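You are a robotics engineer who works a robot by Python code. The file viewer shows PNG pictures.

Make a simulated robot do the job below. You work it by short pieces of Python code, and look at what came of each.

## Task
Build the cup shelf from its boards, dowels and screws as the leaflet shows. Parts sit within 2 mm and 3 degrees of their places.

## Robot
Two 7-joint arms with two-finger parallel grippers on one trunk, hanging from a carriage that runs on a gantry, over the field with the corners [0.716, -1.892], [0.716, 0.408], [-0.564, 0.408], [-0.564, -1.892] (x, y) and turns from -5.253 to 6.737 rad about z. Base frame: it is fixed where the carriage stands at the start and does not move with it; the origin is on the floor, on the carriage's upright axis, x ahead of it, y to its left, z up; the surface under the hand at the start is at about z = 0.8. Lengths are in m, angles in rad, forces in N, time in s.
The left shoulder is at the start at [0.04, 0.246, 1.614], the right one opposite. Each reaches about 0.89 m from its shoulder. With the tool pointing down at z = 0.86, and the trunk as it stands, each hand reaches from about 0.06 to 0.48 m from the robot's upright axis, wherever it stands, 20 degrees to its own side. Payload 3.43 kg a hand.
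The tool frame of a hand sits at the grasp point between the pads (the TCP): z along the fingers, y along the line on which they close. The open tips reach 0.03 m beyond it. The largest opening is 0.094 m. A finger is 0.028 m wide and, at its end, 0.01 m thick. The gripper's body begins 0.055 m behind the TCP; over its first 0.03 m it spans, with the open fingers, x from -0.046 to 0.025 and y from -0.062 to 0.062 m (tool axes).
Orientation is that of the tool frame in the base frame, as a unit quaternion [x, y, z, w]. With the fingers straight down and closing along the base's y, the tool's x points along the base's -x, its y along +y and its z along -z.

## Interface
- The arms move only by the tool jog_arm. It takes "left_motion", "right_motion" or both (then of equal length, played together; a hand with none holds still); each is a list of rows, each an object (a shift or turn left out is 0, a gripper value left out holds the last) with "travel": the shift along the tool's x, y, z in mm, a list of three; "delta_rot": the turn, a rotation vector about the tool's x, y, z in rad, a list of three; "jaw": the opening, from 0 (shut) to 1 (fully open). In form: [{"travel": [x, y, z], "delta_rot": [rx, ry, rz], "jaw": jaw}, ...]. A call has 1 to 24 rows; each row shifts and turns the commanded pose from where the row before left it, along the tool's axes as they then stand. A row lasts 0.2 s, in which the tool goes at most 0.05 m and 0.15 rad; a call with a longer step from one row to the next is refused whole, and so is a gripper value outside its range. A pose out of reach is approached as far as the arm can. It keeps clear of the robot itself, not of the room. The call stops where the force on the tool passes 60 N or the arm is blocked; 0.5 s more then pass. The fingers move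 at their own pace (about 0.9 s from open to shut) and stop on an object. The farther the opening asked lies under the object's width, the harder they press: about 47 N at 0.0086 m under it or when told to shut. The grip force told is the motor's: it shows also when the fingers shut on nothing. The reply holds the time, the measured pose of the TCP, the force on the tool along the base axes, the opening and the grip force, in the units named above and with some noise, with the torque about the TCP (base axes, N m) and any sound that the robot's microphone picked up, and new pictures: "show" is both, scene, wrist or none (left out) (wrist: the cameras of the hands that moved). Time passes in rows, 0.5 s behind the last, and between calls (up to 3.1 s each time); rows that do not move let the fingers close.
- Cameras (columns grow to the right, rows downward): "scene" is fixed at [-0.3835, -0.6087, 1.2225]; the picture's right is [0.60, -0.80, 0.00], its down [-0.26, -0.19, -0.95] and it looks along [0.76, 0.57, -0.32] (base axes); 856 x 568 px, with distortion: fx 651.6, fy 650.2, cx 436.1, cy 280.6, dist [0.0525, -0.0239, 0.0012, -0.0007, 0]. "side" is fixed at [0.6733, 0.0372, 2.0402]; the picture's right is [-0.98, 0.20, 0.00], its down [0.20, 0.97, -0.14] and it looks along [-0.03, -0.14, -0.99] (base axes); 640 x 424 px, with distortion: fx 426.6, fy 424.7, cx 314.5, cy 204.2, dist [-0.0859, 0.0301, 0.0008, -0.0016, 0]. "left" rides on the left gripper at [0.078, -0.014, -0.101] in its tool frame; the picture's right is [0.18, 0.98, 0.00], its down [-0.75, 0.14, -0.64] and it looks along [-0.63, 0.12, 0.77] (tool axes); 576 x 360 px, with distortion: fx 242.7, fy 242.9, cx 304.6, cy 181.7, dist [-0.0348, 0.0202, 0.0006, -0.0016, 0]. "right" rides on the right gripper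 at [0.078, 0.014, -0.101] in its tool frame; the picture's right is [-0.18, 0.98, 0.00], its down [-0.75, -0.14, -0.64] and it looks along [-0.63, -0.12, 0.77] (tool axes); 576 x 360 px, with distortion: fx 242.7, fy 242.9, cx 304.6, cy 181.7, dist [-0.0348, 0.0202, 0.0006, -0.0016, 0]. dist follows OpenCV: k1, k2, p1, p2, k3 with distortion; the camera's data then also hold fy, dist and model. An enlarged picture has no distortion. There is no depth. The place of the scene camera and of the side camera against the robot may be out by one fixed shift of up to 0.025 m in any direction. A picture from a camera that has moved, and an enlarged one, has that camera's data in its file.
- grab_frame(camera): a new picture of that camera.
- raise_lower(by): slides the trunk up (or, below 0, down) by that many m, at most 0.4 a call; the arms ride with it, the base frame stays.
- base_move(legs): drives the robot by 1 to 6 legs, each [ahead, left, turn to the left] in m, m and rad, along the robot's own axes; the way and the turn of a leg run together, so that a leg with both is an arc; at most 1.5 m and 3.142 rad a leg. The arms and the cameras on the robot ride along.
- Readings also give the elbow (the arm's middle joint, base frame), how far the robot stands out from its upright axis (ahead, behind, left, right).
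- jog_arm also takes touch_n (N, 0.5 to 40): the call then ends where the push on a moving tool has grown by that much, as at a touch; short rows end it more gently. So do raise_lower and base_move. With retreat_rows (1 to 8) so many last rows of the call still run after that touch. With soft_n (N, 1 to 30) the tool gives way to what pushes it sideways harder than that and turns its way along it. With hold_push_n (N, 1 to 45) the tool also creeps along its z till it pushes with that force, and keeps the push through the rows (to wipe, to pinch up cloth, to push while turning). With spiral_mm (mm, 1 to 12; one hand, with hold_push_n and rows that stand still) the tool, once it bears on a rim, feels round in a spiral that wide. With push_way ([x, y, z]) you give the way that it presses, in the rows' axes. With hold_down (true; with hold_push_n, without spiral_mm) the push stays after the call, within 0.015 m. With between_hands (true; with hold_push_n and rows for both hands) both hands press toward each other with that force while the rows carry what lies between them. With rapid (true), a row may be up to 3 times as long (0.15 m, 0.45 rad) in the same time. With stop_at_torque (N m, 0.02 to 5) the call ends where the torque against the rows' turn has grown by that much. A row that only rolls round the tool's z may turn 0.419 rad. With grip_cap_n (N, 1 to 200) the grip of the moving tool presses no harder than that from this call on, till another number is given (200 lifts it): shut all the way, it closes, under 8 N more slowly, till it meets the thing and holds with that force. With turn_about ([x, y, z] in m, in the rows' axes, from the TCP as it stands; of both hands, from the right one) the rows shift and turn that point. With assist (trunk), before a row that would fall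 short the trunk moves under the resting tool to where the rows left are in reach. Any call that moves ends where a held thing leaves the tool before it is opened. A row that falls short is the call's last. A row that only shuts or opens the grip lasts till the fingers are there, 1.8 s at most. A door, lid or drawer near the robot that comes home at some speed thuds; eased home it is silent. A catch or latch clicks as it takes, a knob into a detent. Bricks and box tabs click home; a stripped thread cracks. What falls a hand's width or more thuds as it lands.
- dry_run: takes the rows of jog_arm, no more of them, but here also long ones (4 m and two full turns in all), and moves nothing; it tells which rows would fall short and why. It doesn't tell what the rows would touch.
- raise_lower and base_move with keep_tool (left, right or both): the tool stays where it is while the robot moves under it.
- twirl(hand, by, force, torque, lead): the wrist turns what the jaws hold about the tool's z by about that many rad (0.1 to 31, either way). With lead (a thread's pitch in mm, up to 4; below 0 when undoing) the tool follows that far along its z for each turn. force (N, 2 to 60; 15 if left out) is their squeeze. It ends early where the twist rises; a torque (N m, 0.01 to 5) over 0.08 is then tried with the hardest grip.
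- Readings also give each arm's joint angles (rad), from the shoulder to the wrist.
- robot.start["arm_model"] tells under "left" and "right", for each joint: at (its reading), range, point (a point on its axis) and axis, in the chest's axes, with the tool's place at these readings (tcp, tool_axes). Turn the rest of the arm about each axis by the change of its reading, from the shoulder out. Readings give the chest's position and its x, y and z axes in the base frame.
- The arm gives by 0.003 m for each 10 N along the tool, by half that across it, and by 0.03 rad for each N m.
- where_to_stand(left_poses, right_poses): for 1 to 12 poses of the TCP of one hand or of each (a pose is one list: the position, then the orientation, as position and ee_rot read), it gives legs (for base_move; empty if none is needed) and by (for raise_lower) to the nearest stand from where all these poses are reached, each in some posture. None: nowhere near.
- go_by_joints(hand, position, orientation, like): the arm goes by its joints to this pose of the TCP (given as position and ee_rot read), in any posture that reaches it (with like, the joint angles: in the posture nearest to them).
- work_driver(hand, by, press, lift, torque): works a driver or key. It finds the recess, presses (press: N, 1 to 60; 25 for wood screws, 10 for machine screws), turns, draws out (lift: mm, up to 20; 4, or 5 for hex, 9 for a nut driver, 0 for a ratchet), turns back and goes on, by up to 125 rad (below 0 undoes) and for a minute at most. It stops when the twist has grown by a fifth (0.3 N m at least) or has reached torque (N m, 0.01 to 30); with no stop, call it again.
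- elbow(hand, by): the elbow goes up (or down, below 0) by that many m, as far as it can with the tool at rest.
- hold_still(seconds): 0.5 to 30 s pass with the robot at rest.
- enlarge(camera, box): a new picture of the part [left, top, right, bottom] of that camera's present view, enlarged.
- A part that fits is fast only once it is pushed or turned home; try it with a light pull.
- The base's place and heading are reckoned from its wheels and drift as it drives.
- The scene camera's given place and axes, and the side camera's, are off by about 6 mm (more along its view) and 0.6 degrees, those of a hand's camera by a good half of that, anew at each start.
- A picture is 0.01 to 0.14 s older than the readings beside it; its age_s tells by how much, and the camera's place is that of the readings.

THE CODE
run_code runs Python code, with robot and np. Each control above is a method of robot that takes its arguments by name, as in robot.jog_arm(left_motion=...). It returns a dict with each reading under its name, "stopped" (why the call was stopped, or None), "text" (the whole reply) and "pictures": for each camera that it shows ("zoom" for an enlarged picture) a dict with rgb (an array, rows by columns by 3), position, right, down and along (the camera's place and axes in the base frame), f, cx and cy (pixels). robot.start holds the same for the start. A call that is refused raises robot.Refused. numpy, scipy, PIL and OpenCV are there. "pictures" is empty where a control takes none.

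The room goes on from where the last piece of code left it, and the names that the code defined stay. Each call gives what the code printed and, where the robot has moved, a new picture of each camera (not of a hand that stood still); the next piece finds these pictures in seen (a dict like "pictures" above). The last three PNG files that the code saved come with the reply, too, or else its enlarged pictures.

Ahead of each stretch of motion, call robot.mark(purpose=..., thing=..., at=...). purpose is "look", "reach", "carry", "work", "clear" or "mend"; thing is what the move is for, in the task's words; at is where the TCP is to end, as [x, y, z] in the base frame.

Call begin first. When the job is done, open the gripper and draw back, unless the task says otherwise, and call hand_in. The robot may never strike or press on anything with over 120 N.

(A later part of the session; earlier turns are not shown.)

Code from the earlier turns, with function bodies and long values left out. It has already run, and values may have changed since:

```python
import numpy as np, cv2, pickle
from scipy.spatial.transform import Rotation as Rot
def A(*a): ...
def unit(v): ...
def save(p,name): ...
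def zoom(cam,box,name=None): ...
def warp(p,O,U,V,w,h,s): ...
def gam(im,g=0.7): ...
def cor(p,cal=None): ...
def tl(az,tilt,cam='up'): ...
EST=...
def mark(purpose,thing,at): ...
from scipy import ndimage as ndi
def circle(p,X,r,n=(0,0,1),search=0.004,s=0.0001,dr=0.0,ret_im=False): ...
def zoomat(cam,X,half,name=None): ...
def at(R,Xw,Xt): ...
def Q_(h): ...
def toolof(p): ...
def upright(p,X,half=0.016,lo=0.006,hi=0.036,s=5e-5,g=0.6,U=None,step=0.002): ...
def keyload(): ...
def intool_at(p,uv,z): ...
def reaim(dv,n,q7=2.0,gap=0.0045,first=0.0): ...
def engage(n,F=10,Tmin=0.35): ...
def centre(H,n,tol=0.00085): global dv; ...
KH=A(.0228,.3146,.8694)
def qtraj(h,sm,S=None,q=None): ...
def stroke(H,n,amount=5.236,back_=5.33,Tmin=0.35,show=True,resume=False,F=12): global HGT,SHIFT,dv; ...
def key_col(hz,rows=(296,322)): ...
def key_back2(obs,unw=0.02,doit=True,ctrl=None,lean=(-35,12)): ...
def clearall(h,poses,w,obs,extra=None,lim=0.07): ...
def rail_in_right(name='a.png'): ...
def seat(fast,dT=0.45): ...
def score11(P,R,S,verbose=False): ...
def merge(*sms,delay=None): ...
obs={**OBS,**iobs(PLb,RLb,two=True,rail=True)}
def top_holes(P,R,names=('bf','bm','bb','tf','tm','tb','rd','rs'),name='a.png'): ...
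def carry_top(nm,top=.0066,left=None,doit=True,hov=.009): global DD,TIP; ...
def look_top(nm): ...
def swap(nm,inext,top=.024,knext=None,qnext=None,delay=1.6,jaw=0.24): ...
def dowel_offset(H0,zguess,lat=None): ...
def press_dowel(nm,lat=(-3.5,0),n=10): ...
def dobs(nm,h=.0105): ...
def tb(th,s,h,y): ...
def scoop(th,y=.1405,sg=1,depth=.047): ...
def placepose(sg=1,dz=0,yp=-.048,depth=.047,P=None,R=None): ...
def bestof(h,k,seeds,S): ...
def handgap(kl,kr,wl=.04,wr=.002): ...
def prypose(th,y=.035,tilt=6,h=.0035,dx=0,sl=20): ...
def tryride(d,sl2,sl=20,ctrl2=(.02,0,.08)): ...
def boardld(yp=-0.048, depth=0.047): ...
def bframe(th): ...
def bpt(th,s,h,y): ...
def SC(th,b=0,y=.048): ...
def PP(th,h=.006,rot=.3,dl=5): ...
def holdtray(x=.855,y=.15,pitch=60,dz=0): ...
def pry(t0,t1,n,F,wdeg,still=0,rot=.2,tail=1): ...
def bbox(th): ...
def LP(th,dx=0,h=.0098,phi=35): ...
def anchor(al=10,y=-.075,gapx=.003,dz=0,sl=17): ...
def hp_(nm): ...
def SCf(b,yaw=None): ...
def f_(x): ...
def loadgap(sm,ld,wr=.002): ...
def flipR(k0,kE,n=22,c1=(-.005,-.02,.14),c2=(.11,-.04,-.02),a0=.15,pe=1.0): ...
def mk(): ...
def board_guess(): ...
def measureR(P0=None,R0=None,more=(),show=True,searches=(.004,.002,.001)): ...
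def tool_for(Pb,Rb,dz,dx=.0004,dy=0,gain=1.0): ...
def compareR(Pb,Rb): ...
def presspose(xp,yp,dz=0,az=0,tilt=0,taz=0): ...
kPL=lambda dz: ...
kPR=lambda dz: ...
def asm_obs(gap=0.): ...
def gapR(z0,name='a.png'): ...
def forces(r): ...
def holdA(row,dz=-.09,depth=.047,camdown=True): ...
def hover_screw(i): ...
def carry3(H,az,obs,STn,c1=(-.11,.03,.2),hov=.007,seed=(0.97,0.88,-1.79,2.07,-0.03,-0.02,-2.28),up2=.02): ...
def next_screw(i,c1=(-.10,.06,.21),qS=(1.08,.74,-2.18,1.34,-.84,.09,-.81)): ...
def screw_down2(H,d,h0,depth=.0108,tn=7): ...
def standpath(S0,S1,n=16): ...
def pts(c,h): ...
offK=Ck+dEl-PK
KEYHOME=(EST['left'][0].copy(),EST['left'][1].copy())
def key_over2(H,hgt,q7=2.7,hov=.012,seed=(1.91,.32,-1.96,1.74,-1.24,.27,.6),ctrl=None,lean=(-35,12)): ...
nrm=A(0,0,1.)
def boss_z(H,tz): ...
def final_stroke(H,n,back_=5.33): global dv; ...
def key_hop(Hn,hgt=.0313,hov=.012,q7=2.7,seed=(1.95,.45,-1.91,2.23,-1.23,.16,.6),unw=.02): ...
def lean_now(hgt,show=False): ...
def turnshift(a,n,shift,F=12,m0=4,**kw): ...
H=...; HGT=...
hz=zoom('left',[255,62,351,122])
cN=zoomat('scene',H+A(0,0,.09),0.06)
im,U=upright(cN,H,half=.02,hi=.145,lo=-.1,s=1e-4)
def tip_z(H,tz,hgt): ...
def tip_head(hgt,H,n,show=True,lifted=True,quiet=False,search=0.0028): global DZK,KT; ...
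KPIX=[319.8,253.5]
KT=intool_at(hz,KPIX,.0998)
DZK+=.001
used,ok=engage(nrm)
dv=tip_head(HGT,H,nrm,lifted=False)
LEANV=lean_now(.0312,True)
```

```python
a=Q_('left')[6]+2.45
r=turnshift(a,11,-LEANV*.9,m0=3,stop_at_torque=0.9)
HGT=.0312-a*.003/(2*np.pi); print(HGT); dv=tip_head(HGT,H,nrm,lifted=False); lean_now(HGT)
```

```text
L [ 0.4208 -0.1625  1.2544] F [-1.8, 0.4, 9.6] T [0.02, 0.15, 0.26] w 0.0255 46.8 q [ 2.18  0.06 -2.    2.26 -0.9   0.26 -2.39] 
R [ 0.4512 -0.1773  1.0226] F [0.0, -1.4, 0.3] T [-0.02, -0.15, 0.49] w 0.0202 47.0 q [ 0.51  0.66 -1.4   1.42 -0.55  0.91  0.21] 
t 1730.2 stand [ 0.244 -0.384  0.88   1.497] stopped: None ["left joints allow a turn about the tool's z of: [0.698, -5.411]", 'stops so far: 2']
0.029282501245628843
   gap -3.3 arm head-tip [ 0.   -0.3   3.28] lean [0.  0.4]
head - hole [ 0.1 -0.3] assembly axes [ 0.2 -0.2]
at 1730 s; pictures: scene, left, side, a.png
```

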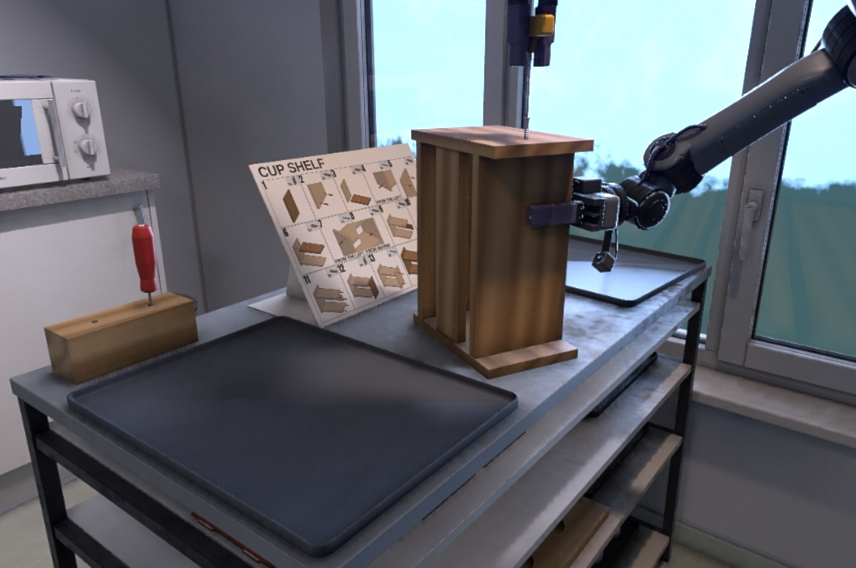

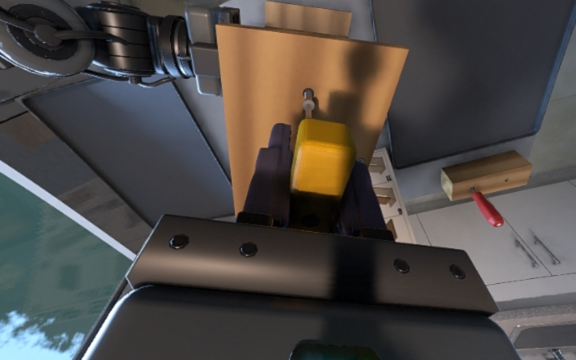

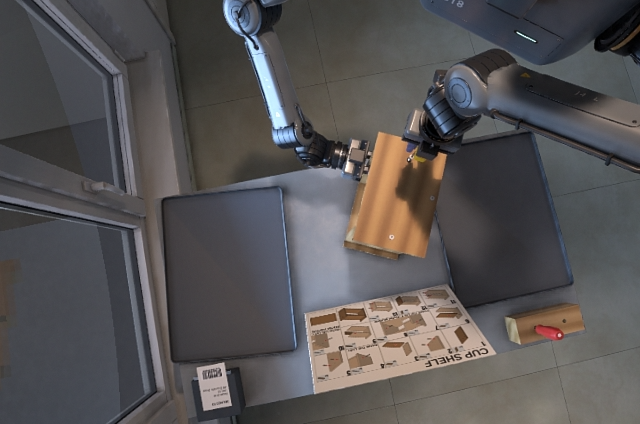

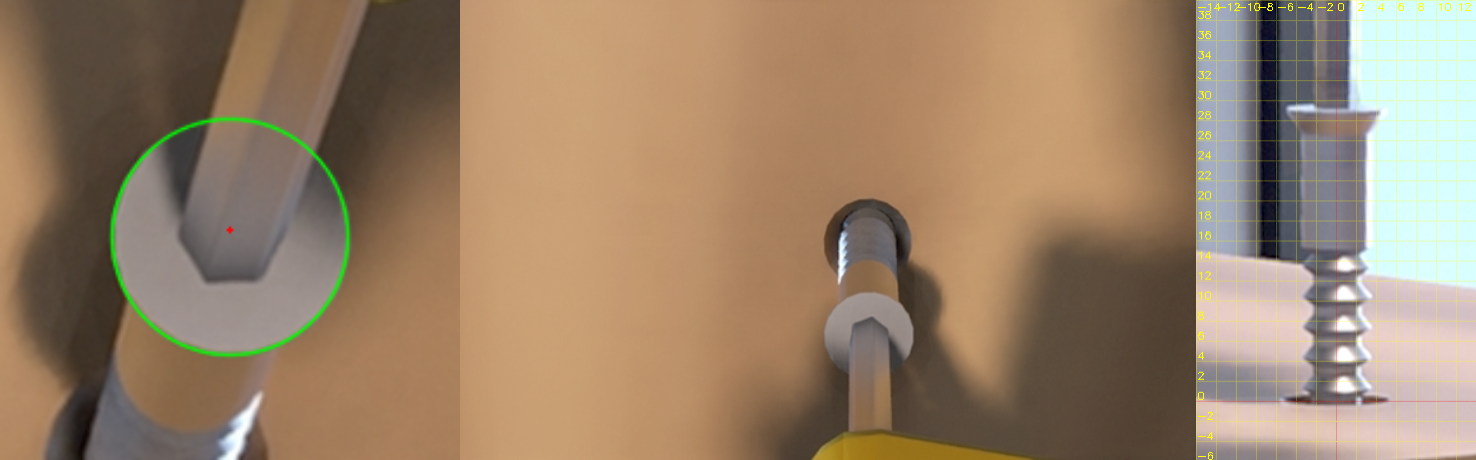

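```python
HGT=.0291; DZK-=.0004
for i in range(3):
    ok=stroke(H,nrm,show=(i==2))
    if not ok: break
```

```text
gap 3.2 tip -0.9 (0.060) head-tip [-0.7   0.4  -3.23] lean [-0.1 -0.1]
   gap 3.4 tip -0.7 (0.059) head-tip [-0.6   0.4  -3.37] lean [-0.  -0.1]
   gap 4.1 tip -1.3 (0.047) head-tip [ 0.2 -0.3 -4.1] lean [-0.1 -0.2]
   turned 0.36 depth 2.2 torque 0.23 [-0.3, -1.4, 10.1] 
stroke: head 26.6 F [-1.9, -1.5, 11.5] T [-0.09, 0.21, 0.33] q [ 2.18  0.07 -2.    2.26 -0.9   0.24 -2.39] t 1739.6 
   gap 2.2 arm head-tip [ 0.7  -1.1  -2.23] lean [ 0.3 -0. ]
   gap 3.5 tip -0.1 (0.048) head-tip [ 0.2   0.   -3.49] lean [ 0.3 -0.2]
   turned 0.36 depth 2.1 torque 0.23 [-2.4, 0.6, 9.4] 
stroke: head 24.1 F [-1.0, 0.2, 8.9] T [0.06, 0.09, 0.1] q [ 2.18  0.05 -2.02  2.26 -0.88  0.24 -2.37] t 1748.6 
   gap 2.9 tip -0.7 (0.033) head-tip [ 0.2  -0.2  -2.89] lean [ 0.1 -0.1]
   turned 0.36 depth 3.2 torque 0.38 [0.8, 0.2, 8.7] 
stroke: head 21.6 F [-1.0, 0.2, 9.6] T [0.01, 0.11, 0.44] q [ 2.12  0.08 -1.98  2.26 -0.96  0.22 -2.39] t 1757.1 
   gap -3.0 arm head-tip [ 0.   -0.1   2.95] lean [-0.1  0. ]
at 1757 s; pictures: scene, left, side, a.png
```

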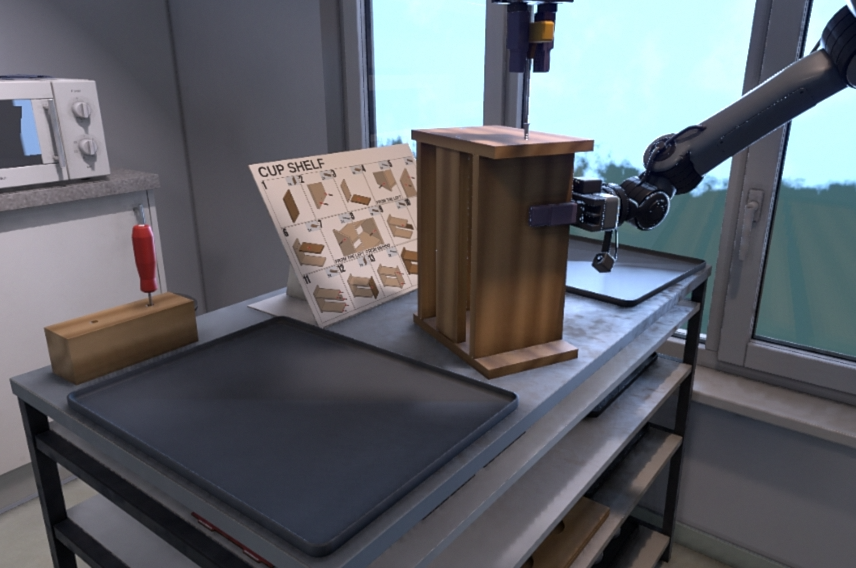

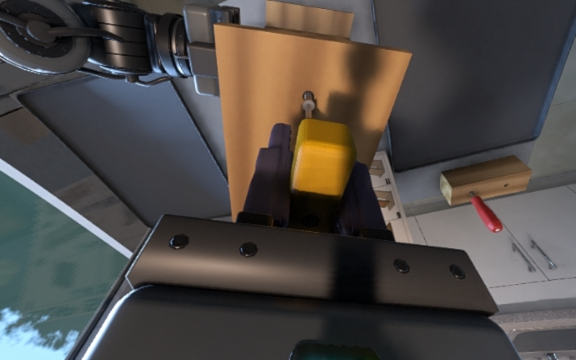

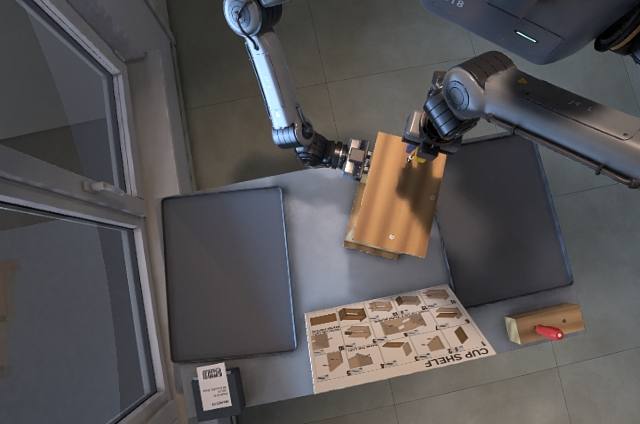

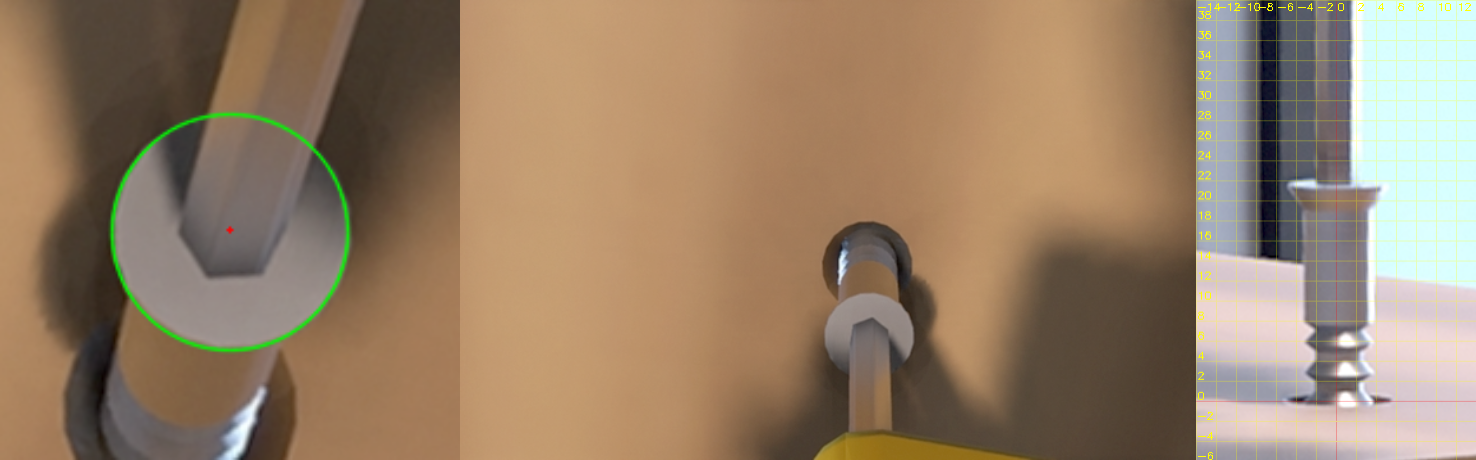

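```python
HGT=.0215; DZK-=.0005
tip_z0=tip_z
def tip_z(H,tz,hgt):
    t2,g=tip_z0(H,tz,hgt)
    if t2 is not None and abs(t2-.0128)<.0006 and abs(t2-tz)>.001: return None,0
    return t2,g
for i in range(5):
    ok=stroke(H,nrm,show=(i==4))
    if not ok: break
```

```text
gap 4.1 tip -0.2 (0.046) head-tip [ 0.7   0.3  -4.14] lean [ 0.3 -0.2]
   gap 2.5 tip -0.7 (0.057) head-tip [-0.1  -0.2  -2.52] lean [ 0.2 -0.3]
   turned 0.36 depth 3.3 torque 0.49 [-0.8, -1.4, 7.9] 
stroke: head 19.0 F [-1.1, -0.5, 8.8] T [-0.09, 0.06, 0.55] q [ 2.13  0.06 -1.99  2.26 -0.94  0.21 -2.38] t 1766.3 
   gap 3.4 tip -0.5 (0.018) head-tip [ 0.   -0.6  -3.43] lean [ 0.2 -0.4]
   turned 0.36 depth 3.2 torque 0.55 [-1.6, -1.5, 10.9] 
stroke: head 16.5 F [-1.1, -0.5, 8.9] T [-0.04, 0.19, 0.65] q [ 2.13  0.06 -2.01  2.26 -0.92  0.2  -2.38] t 1774.7 
   gap 3.2 tip -0.6 (0.013) head-tip [ 0.3  -0.5  -3.19] lean [ 0.2 -0.1]
   turned 0.36 depth 2.7 torque 0.61 [-1.5, -1.1, 9.4] 
stroke: head 14.0 F [-2.3, -1.4, 12.6] T [-0.11, 0.31, 0.72] q [ 2.14  0.04 -2.03  2.25 -0.9   0.21 -2.38] t 1783.2 
   gap 3.7 tip -0.2 (0.024) head-tip [-0.5  -0.6  -3.72] lean [ 0.1 -0.5]
   gap 3.1 tip -0.1 (0.036) head-tip [-0.4  -0.3  -3.09] lean [ 0.1 -0.3]
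   turned 0.36 depth 3.5 torque 0.74 [-1.8, -0.6, 9.1] 
stroke: head 11.5 F [-2.8, -0.9, 8.4] T [-0.07, 0.14, 0.79] q [ 2.15  0.04 -2.04  2.26 -0.88  0.19 -2.37] t 1792.1 
   gap 2.9 arm head-tip [-0.8   0.9  -2.94] lean [ 0.3 -0.2]
   gap 3.3 arm head-tip [ 0.7  -0.1  -3.35] lean [ 0.3 -0.2]
   gap 3.3 arm head-tip [ 0.8  -0.1  -3.33] lean [ 0.3 -0.2]
   gap 2.8 tip +0.5 (0.067) head-tip [-0.7   0.3  -2.77] lean [ 0.2 -0.1]
   turned 0.36 depth 2.8 torque 0.80 [-1.9, -0.2, 6.5] 
stroke: head 9.0 F [-2.7, -0.8, 10.0] T [-0.12, 0.22, 0.83] q [ 2.09  0.06 -2.    2.25 -0.95  0.16 -2.38] t 1801.9 
   gap -3.2 arm head-tip [0.   0.   3.16] lean [-0.1 -0.4]
at 1802 s; pictures: scene, left, side, a.png
```

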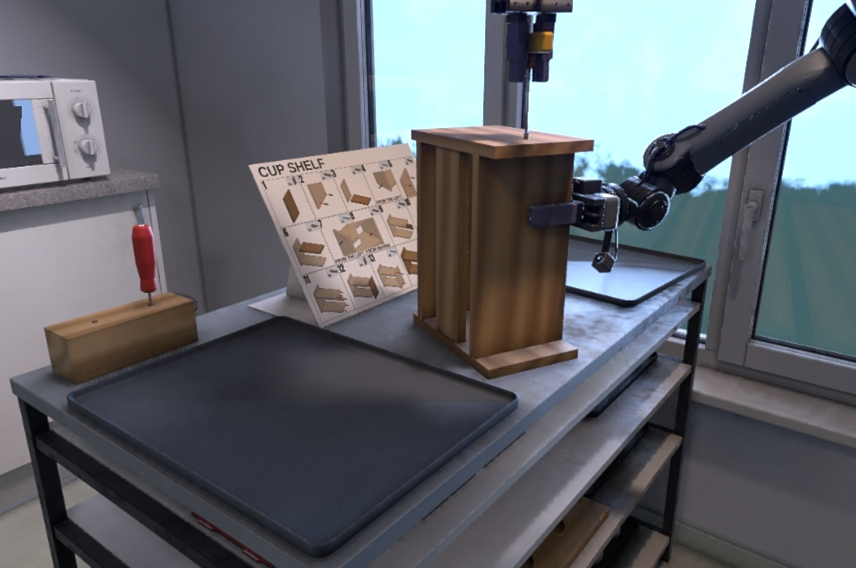

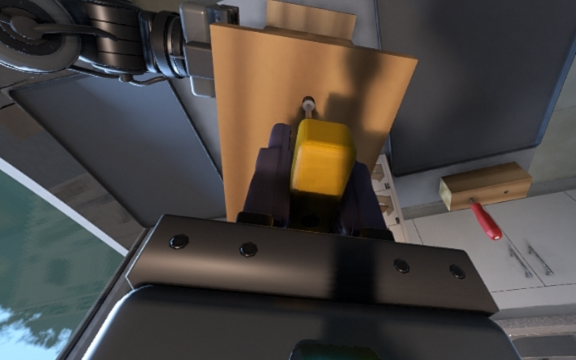

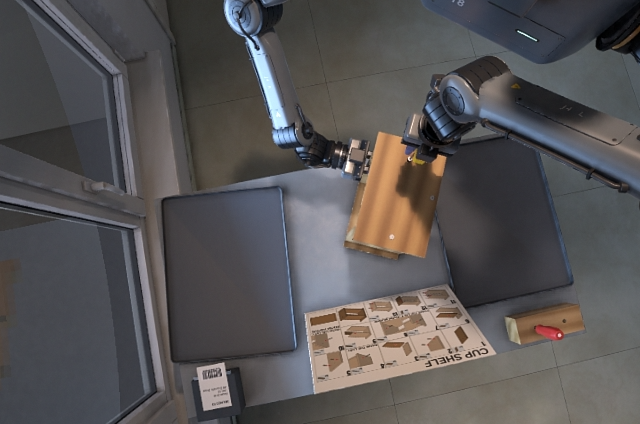

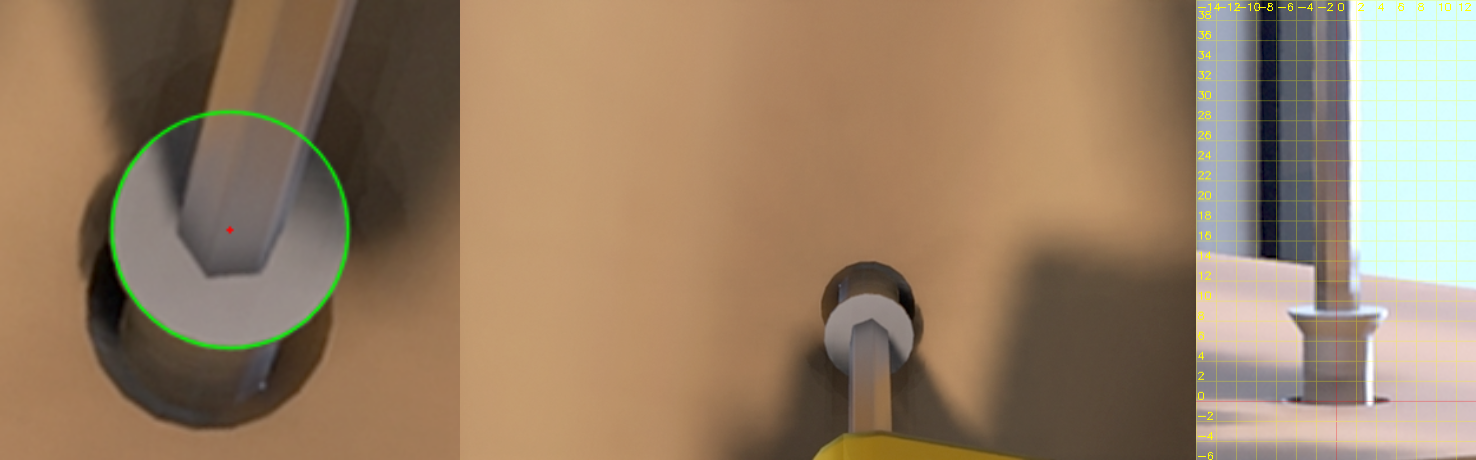

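```python
HGT=.0089
for i in range(3):
    ok=stroke(H,nrm,show=(i==2))
    if not ok: break
```

```text
gap 1.2 arm head-tip [-1.3  -0.7  -1.21] lean [ 0.4 -0.2]
   gap 3.0 tip -0.9 (0.093) head-tip [ 0.4  0.3 -3. ] lean [ 0.5 -0.1]
   turned 0.36 depth 2.9 torque 0.86 [-1.4, -0.8, 8.6] 
stroke: head 6.4 F [-1.2, 0.4, 10.5] T [0.02, 0.19, 0.24] q [ 2.1   0.04 -2.03  2.25 -0.92  0.17 -2.36] t 1811.1 
   gap 3.6 tip -1.6 (0.094) head-tip [ 0.1   0.5  -3.58] lean [ 0.2 -0.4]
   turned 0.36 depth 3.5 torque 0.93 [-0.6, 0.3, 9.6] 
stroke: head 3.9 F [-0.5, 0.7, 10.2] T [0.1, 0.04, 1.02] q [ 2.13  0.04 -2.04  2.26 -0.9   0.17 -2.35] t 1819.5 
   gap 3.6 tip -0.9 (0.100) head-tip [ 1.2   0.5  -3.57] lean [ 0. -0.]
   gap 3.2 tip +0.7 (0.099) head-tip [ 0.5   0.2  -3.21] lean [ 0.1 -0.1]
   turned 0.36 depth 2.6 torque 1.01 [-1.2, -1.1, 9.3] 
stroke: head 1.4 F [-2.1, -0.3, 8.2] T [-0.06, 0.13, 1.07] q [ 2.14  0.02 -2.07  2.24 -0.85  0.19 -2.35] t 1828.5 
   gap -2.8 arm head-tip [0.1  0.1  2.79] lean [-0.1  0.4]
at 1829 s; pictures: scene, left, side, a.png
```

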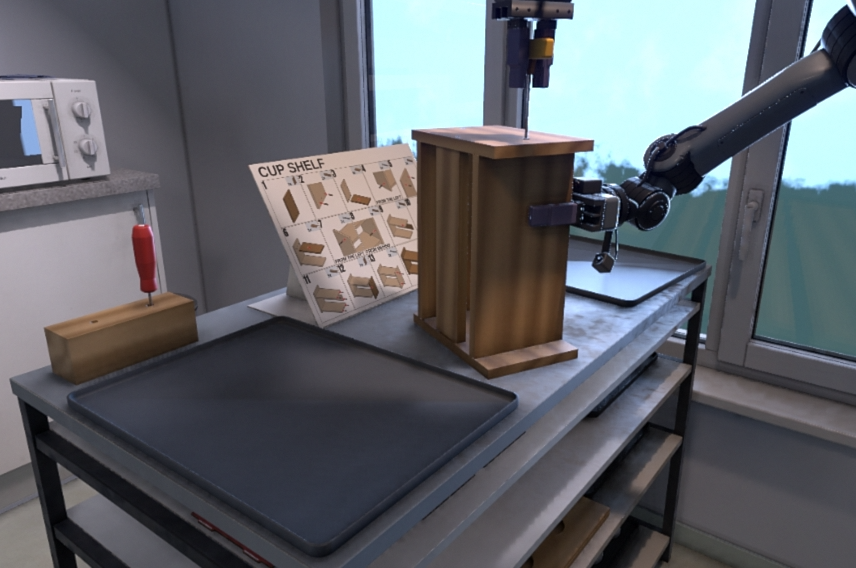

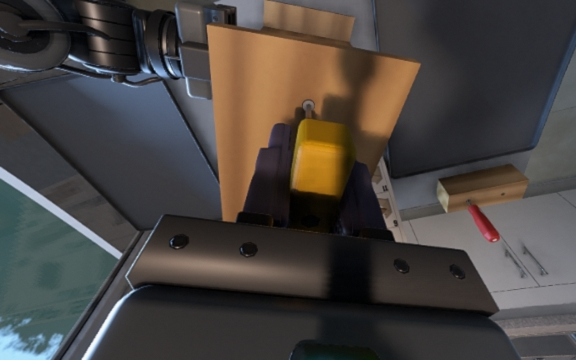

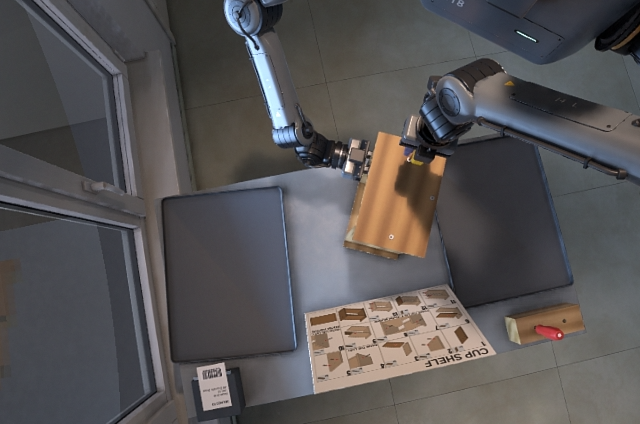

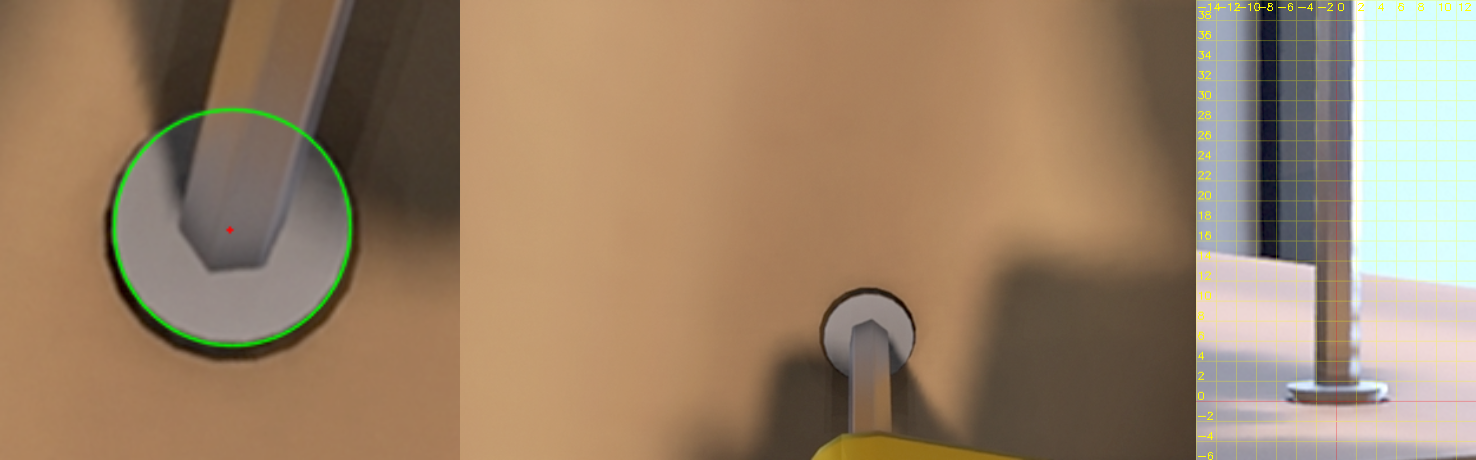

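```python
HGT=.00152; DZK-=.0004
r=final_stroke(H,nrm,back_=4.283)
dv=tip_head(0.,H,nrm,lifted=False)
```

```text
gap 3.5 tip +0.3 (0.097) head-tip [ 1.1   0.5  -3.45] lean [-0.  -0.2]
   gap 3.3 tip +0.2 (0.106) head-tip [ 0.4   0.   -3.32] lean [-0.1 -0.1]
   turned 0.36 depth 3.9 torque 0.31 [-1.8, -0.8, 10.7] 
L [ 0.4205 -0.1653  1.2262] F [-0.2, 0.6, 0.5] T [0.02, 0.04, -0.01] w 0.0257 46.7 q [ 1.87  0.12 -1.85  2.22 -1.21  0.1   1.5 ] 
R [ 0.4491 -0.1774  1.0237] F [-0.5, -0.2, 0.5] T [0.2, 0.41, -0.06] w 0.0202 46.8 q [ 0.5   0.66 -1.4   1.41 -0.54  0.92  0.21] 
t 1834.4 stand [ 0.244 -0.382  0.88   1.5  ] stopped: stopped in row 1 (left hand): the torque grew by the amount asked; the commanded pose is now the measured one ["left joints allow a turn about the tool's z of: [4.538, -1.396]", 'stops so far: 2', 'stopped in row 1 (left hand): the torque grew by the amount asked; the commanded pose is now the measured one']
turned 0.27158298553573545 needed 3.183480555637657
   gap -3.6 arm head-tip [0.   0.1  3.64] lean [0.2 0.2]
at 1834 s; pictures: scene, left, side, a.png
```

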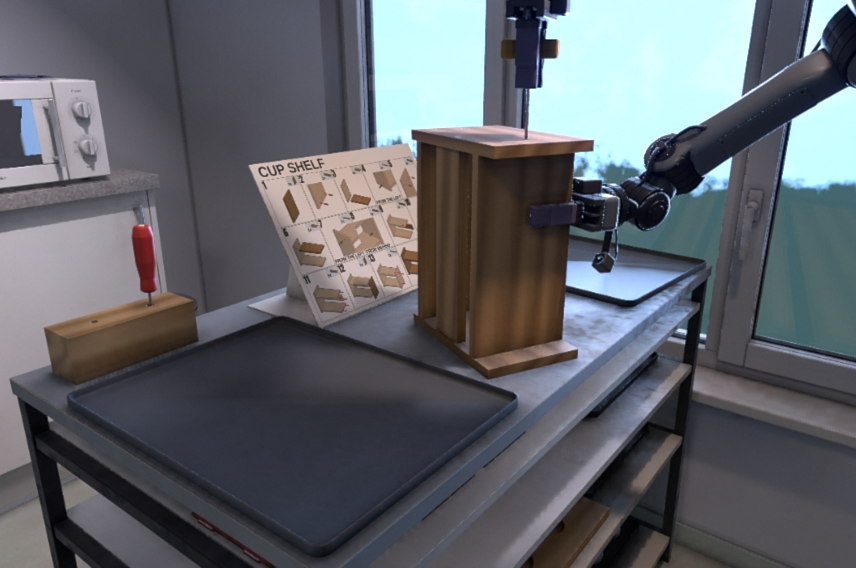

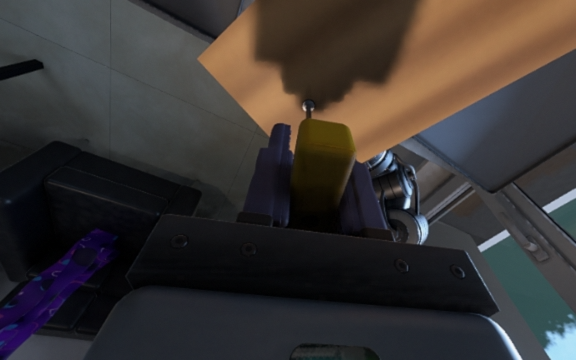

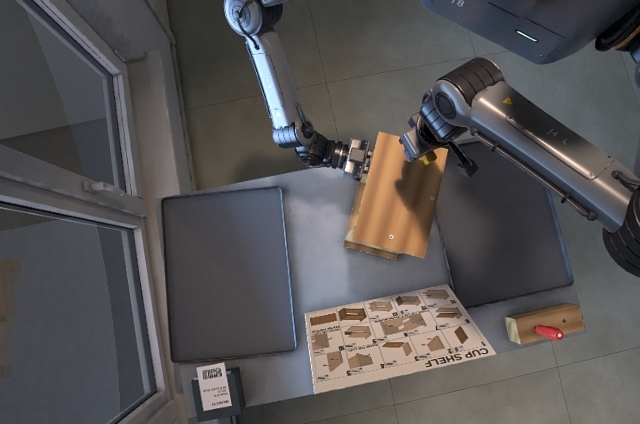

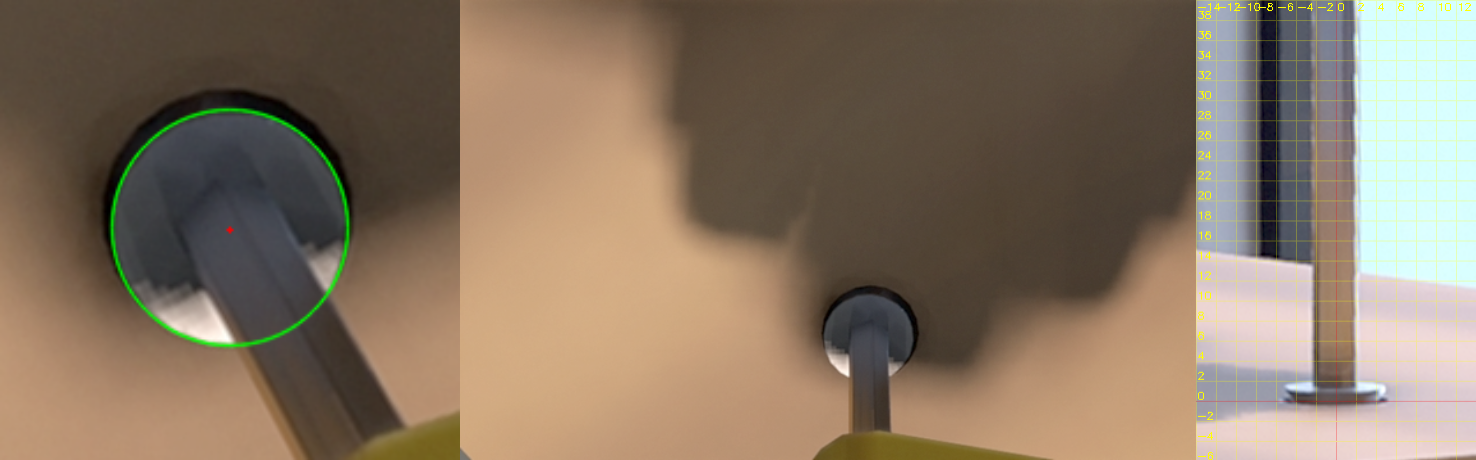

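```python
R0=EST['left'][1].copy(); r=seat(2.1,dT=1.57)
a=Rot.from_matrix(R0.T@EST['left'][1]).as_rotvec()[2]%(2*np.pi); print('turned',a)
dv=tip_head(0.,H,nrm,lifted=False)
```

```text
L [ 0.4205 -0.1619  1.2237] F [-0.9, -0.5, 0.3] T [0.04, 0.04, 0.01] w 0.0258 47.0 q [ 2.01  0.07 -1.97  2.22 -1.02  0.16 -1.48] 
R [ 0.4488 -0.1768  1.0236] F [-0.4, -0.9, 0.1] T [0.2, 0.29, -0.29] w 0.0202 46.9 q [ 0.48  0.67 -1.38  1.42 -0.52  0.91  0.21] 
t 1840.0 stand [ 0.244 -0.382  0.88   1.5  ] stopped: stopped in row 21 (left hand): the torque grew by the amount asked; the commanded pose is now the measured one ["left joints allow a turn about the tool's z of: [1.571, -4.538]", 'stops so far: 2', 'stopped in row 21 (left hand): the torque grew by the amount asked; the commanded pose is now the measured one']
turned 3.008963635910961
   gap -4.7 arm head-tip [-0.1  -0.4   4.69] lean [0.  0.7]
at 1840 s; pictures: scene, left, side, a.png
```

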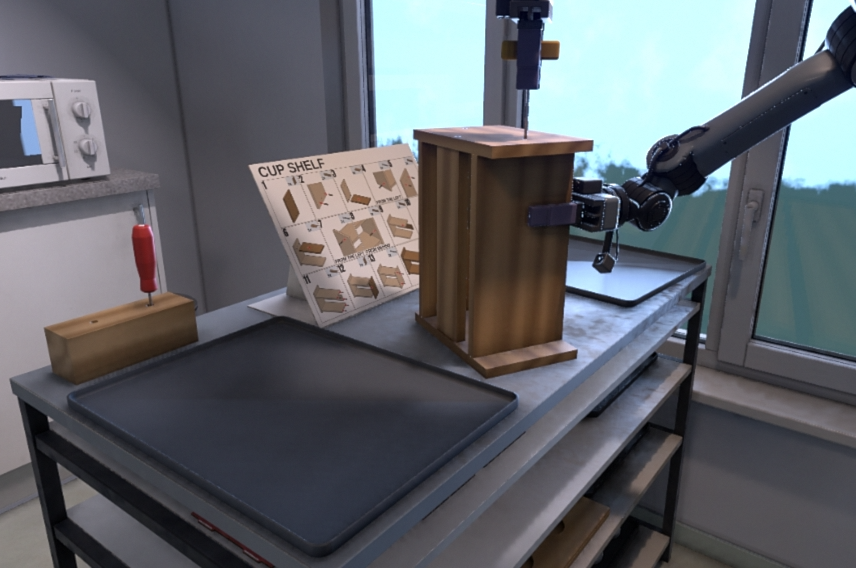

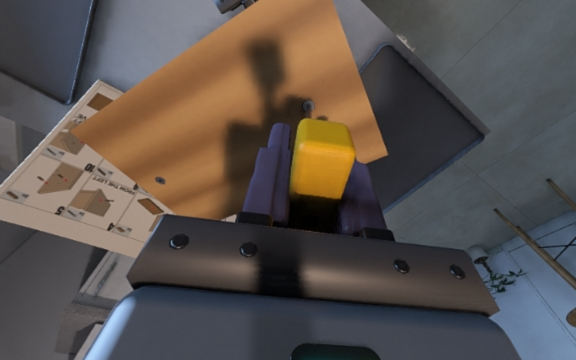

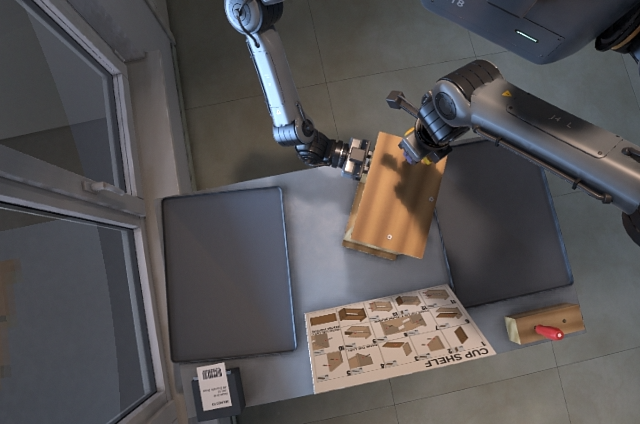

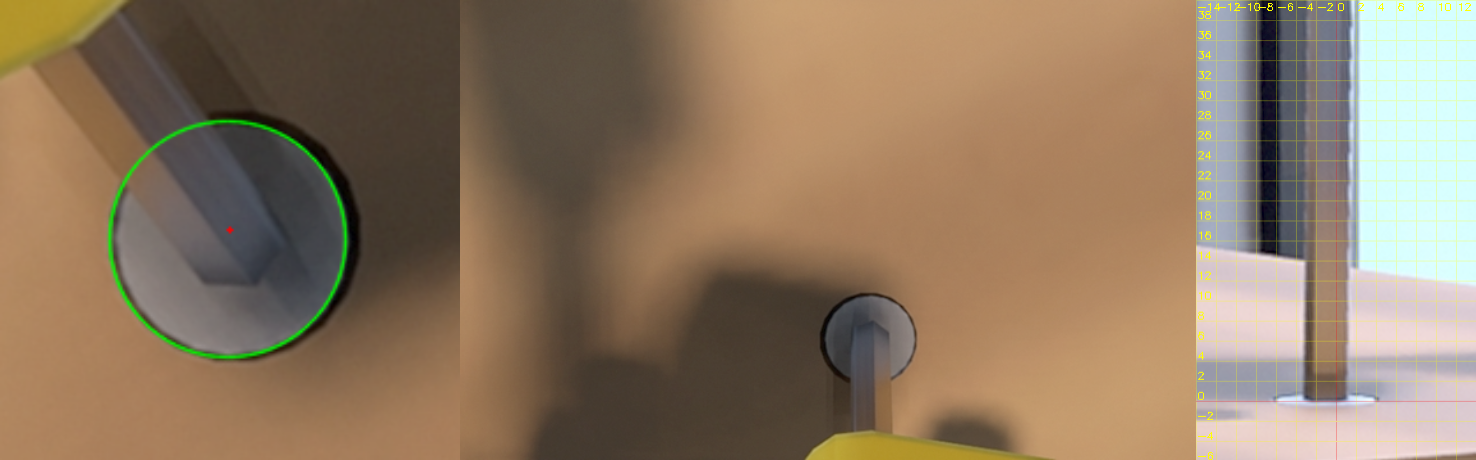

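```python
z=zoom('side',[295,275,505,400]); im=z['rgb'][::-1,::-1]; save(cv2.resize(gam(im),None,fx=2,fy=2,interpolation=cv2.INTER_CUBIC),'a.png')
z=zoom('side',[300,295,405,350]); im=z['rgb'][::-1,::-1]; save(cv2.resize(gam(im),None,fx=2,fy=2,interpolation=cv2.INTER_CUBIC),'b.png')
```

```text
at 1840 s; pictures: a.png, b.png
```

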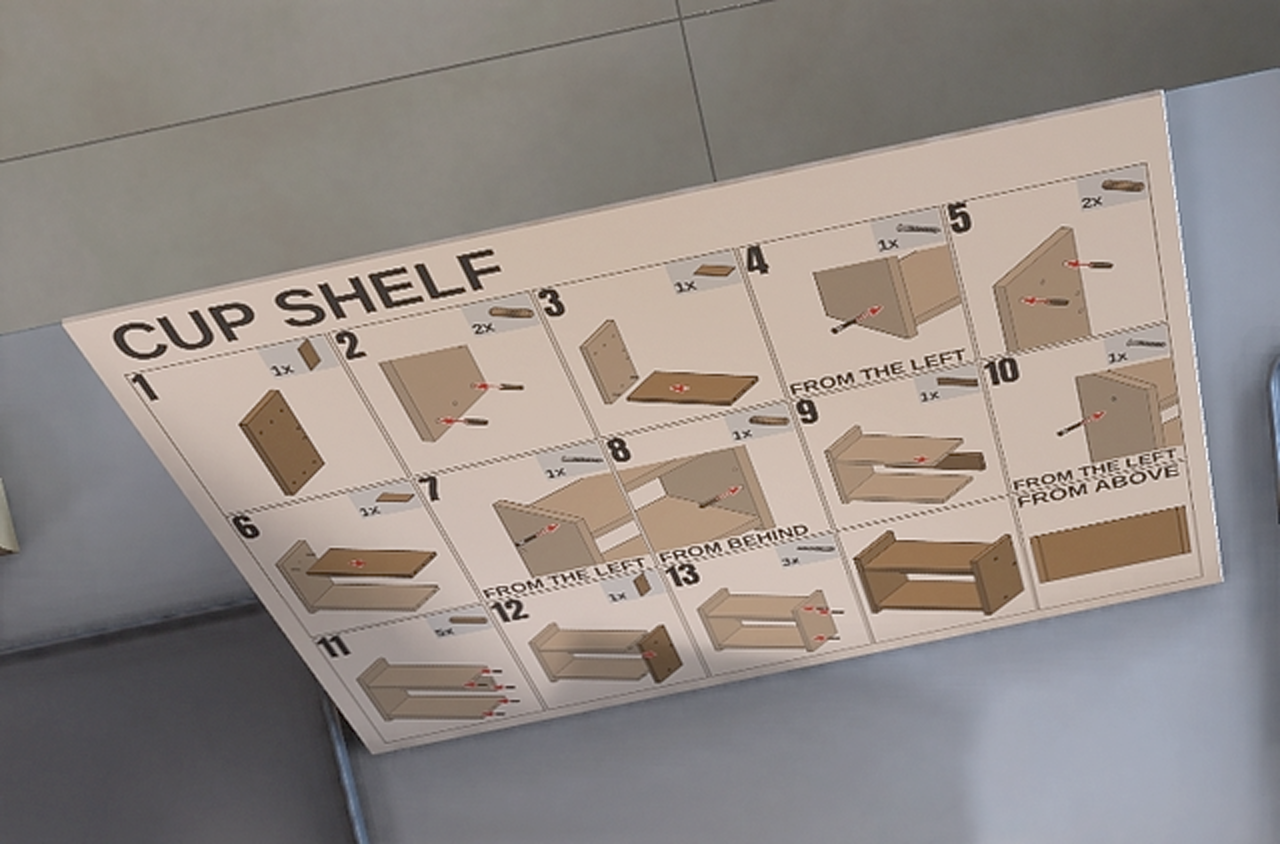

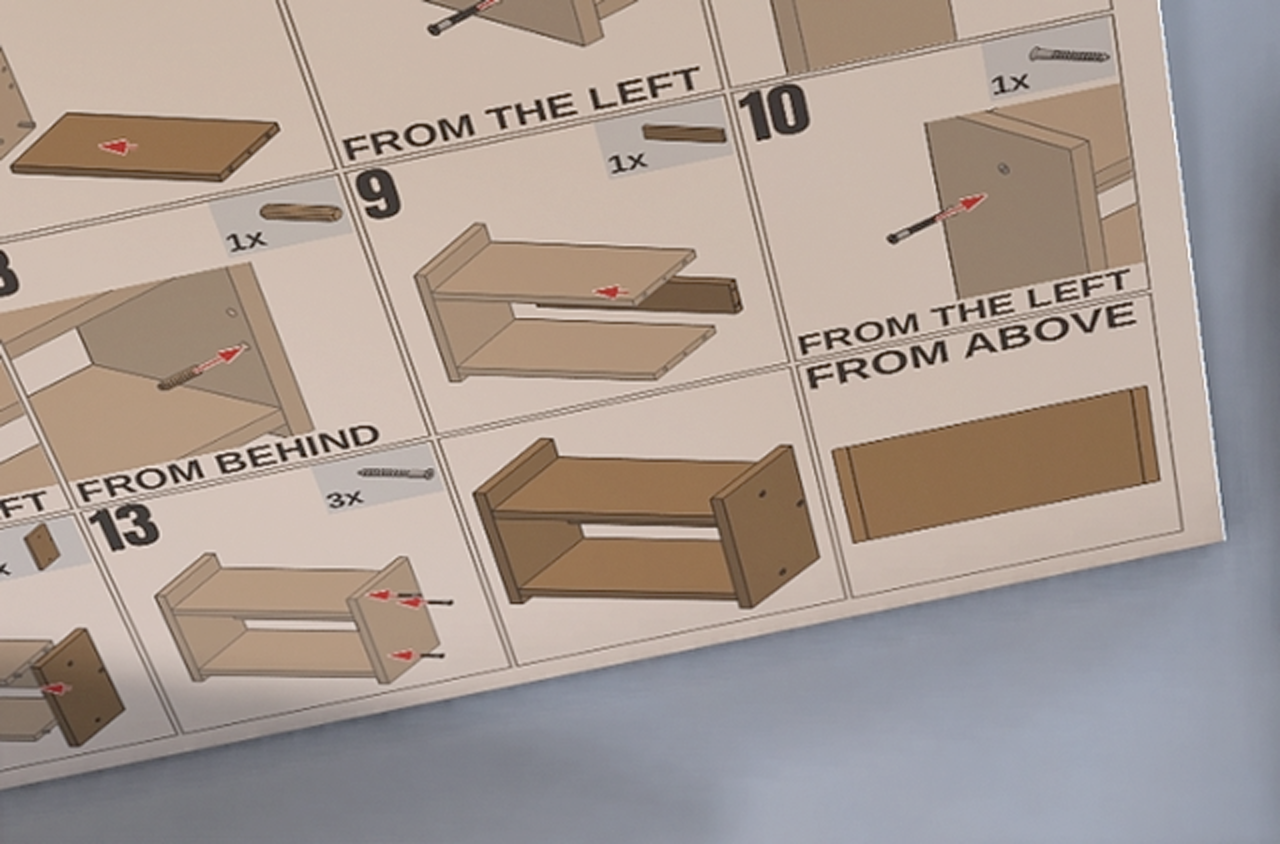

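```python
obs.pop('scr_tm',None)
print(KEYHOME,offK,KH)
for lean in [(-35,10,2),(0,10,2),(0,0,1)]:
    sm=key_back2(obs,doit=False,lean=lean,ctrl=None); M,Q,E=qtraj('left',sm); print(lean,np.round(M,2),clearall('left',sm['left'][0][3:],.026,obs,keyload()))
```

```text
(array([0.0221, 0.312 , 0.9059]), array([[-0.0195,  0.9994,  0.0299],
       [ 0.9996,  0.0201, -0.0209],
       [-0.0215,  0.0295, -0.9993]])) [ 0.0016 -0.0031  0.0001] [0.0228 0.3146 0.8694]
left 29 rows; margin 0.03 at 9 q end [ 1.4   1.13 -2.32  1.17 -0.69  0.24 -0.7 ] elbow z min 1.45
     [(-0.0049, 'load', 'sideR', 0), (0.0108, 'load', 'block', 28), (0.0111, 'load', 'shelfT', 0), (0.0346, 'load', 'red', 22)]
[(0.0318, 'load', 'sideR', 0), (0.0346, 'load', 'red', 18), (0.0417, 'tips', 'red', 20), (0.0444, 'fingers', 'red', 21)]
(-35, 10, 2) [0.27 0.27 0.28 0.27 0.24 0.17 0.11 0.06 0.04 0.03 0.06 0.11 0.18 0.27 0.31 0.28 0.26 0.26 0.28 0.3  0.27 0.24 0.22 0.22 0.22 0.23 0.24 0.25 0.25] {'block': (0.011, 25), 'red': (0.035, 19), 'shelfT': (0.036, 0), 'sideR': (0.02, 0)}
left 28 rows; margin 0.01 at 9 q end [ 1.4   1.13 -2.32  1.17 -0.69  0.24 -0.7 ] elbow z min 1.45
     [(-0.0049, 'load', 'sideR', 0), (0.0108, 'load', 'block', 27), (0.0111, 'load', 'shelfT', 0), (0.0338, 'load', 'red', 21)]
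[(0.033, 'load', 'sideR', 0), (0.0338, 'load', 'red', 17), (0.0418, 'tips', 'red', 20), (0.0453, 'fingers', 'red', 20)]
(0, 10, 2) [0.27 0.27 0.28 0.27 0.23 0.16 0.09 0.04 0.01 0.01 0.04 0.1  0.18 0.28 0.31 0.29 0.29 0.3  0.31 0.27 0.23 0.21 0.21 0.21 0.23 0.24 0.25 0.25] {'block': (0.011, 24), 'red': (0.034, 18), 'shelfT': (0.037, 0), 'railI': (0.069, 5), 'sideR': (0.021, 0)}
left 28 rows; margin 0.04 at 8 q end [ 1.4   1.13 -2.32  1.17 -0.69  0.24 -0.7 ] elbow z min 1.45
     [(-0.0049, 'load', 'sideR', 0), (0.0108, 'load', 'block', 27), (0.0111, 'load', 'shelfT', 0), (0.0361, 'load', 'red', 21)]
[(0.0321, 'load', 'sideR', 0), (0.0361, 'load', 'red', 17), (0.0422, 'tips', 'red', 20), (0.0446, 'fingers', 'red', 20)]
(0, 0, 1) [0.27 0.27 0.28 0.27 0.24 0.17 0.11 0.07 0.04 0.05 0.07 0.12 0.19 0.26 0.22 0.2  0.2  0.22 0.26 0.25 0.22 0.21 0.21 0.22 0.23 0.24 0.25 0.25] {'block': (0.011, 24), 'red': (0.036, 18), 'shelfT': (0.036, 0), 'railI': (0.068, 5), 'sideR': (0.02, 0)}
at 1840 s; pictures: none, as the robot has not moved
```

```python
khk=at(tl(90,0,'up'),KH+offK+A(0,0,.012),KT); P,R=EST['left']; k2_=P+A(0,0,.038)
for c in [[k2_+A(.0,.12,.02),A(.26,.20,1.24),khk[0]+A(0,-.04,.16)],[k2_+A(-.01,.14,.02),A(.2,.22,1.25),khk[0]+A(0,-.03,.16)]]:
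  for lean in [(-35,8,2),(0,0,1)]:
    try:
        sm=key_back2(obs,doit=False,lean=lean,ctrl=c); M,Q,E=qtraj('left',sm); print(lean,np.round(M,2),clearall('left',sm['left'][0][3:],.026,obs,keyload()))
    except AssertionError: print('too near')
```

```text
left 28 rows; margin 0.21 at 7 q end [ 1.4   1.13 -2.32  1.17 -0.69  0.24 -0.7 ] elbow z min 1.45
     [(-0.0049, 'load', 'sideR', 0), (0.0108, 'load', 'block', 27), (0.0111, 'load', 'shelfT', 0), (0.0318, 'load', 'red', 21)]
[(0.0318, 'load', 'red', 17), (0.0318, 'load', 'sideR', 0), (0.0361, 'tips', 'red', 19), (0.0429, 'fingers', 'red', 20)]
(-35, 8, 2) [0.27 0.27 0.28 0.27 0.25 0.23 0.22 0.21 0.21 0.23 0.27 0.32 0.37 0.35 0.33 0.31 0.3  0.28 0.26 0.24 0.23 0.22 0.22 0.23 0.24 0.25 0.25 0.25] {'block': (0.011, 24), 'red': (0.032, 18), 'shelfT': (0.037, 0), 'railI': (0.051, 6), 'sideR': (0.021, 0)}
left 28 rows; margin 0.22 at 21 q end [ 1.4   1.13 -2.32  1.17 -0.69  0.24 -0.7 ] elbow z min 1.45
     [(-0.0049, 'load', 'sideR', 0), (0.0108, 'load', 'block', 27), (0.0111, 'load', 'shelfT', 0), (0.0309, 'load', 'red', 21)]
[(0.0309, 'load', 'red', 17), (0.0312, 'load', 'sideR', 0), (0.0361, 'tips', 'red', 19), (0.0426, 'fingers', 'red', 20)]
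(0, 0, 1) [0.27 0.27 0.28 0.27 0.26 0.24 0.22 0.22 0.22 0.24 0.27 0.31 0.36 0.33 0.31 0.29 0.27 0.25 0.24 0.23 0.22 0.22 0.22 0.23 0.24 0.25 0.25 0.25] {'block': (0.011, 24), 'red': (0.031, 18), 'shelfT': (0.036, 0), 'railI': (0.05, 6), 'sideR': (0.02, 0)}
left 28 rows; margin 0.2 at 7 q end [ 1.4   1.13 -2.31  1.17 -0.69  0.24 -0.7 ] elbow z min 1.45
     [(-0.0049, 'load', 'sideR', 0), (0.0108, 'load', 'block', 27), (0.0111, 'load', 'shelfT', 0), (0.0292, 'load', 'red', 21)]
[(0.0292, 'load', 'red', 17), (0.0318, 'load', 'sideR', 0), (0.038, 'tips', 'red', 19), (0.0435, 'fingers', 'red', 20)]
(-35, 8, 2) [0.27 0.27 0.28 0.27 0.25 0.22 0.2  0.2  0.2  0.23 0.27 0.33 0.35 0.33 0.31 0.29 0.28 0.26 0.24 0.23 0.22 0.22 0.22 0.23 0.24 0.25 0.25 0.25] {'block': (0.011, 24), 'red': (0.029, 18), 'shelfT': (0.037, 0), 'railI': (0.055, 5), 'sideR': (0.021, 0)}
left 28 rows; margin 0.2 at 7 q end [ 1.4   1.13 -2.31  1.17 -0.69  0.24 -0.7 ] elbow z min 1.45
     [(-0.0049, 'load', 'sideR', 0), (0.0108, 'load', 'block', 27), (0.0111, 'load', 'shelfT', 0), (0.0295, 'load', 'red', 21)]
[(0.0295, 'load', 'red', 17), (0.0312, 'load', 'sideR', 0), (0.038, 'tips', 'red', 19), (0.0431, 'fingers', 'red', 20)]
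(0, 0, 1) [0.27 0.27 0.28 0.27 0.25 0.23 0.21 0.2  0.21 0.23 0.27 0.32 0.34 0.31 0.29 0.27 0.25 0.24 0.23 0.22 0.22 0.22 0.22 0.23 0.24 0.25 0.25 0.25] {'block': (0.011, 24), 'red': (0.029, 18), 'shelfT': (0.036, 0), 'railI': (0.053, 5), 'sideR': (0.02, 0)}
at 1840 s; pictures: none, as the robot has not moved
```

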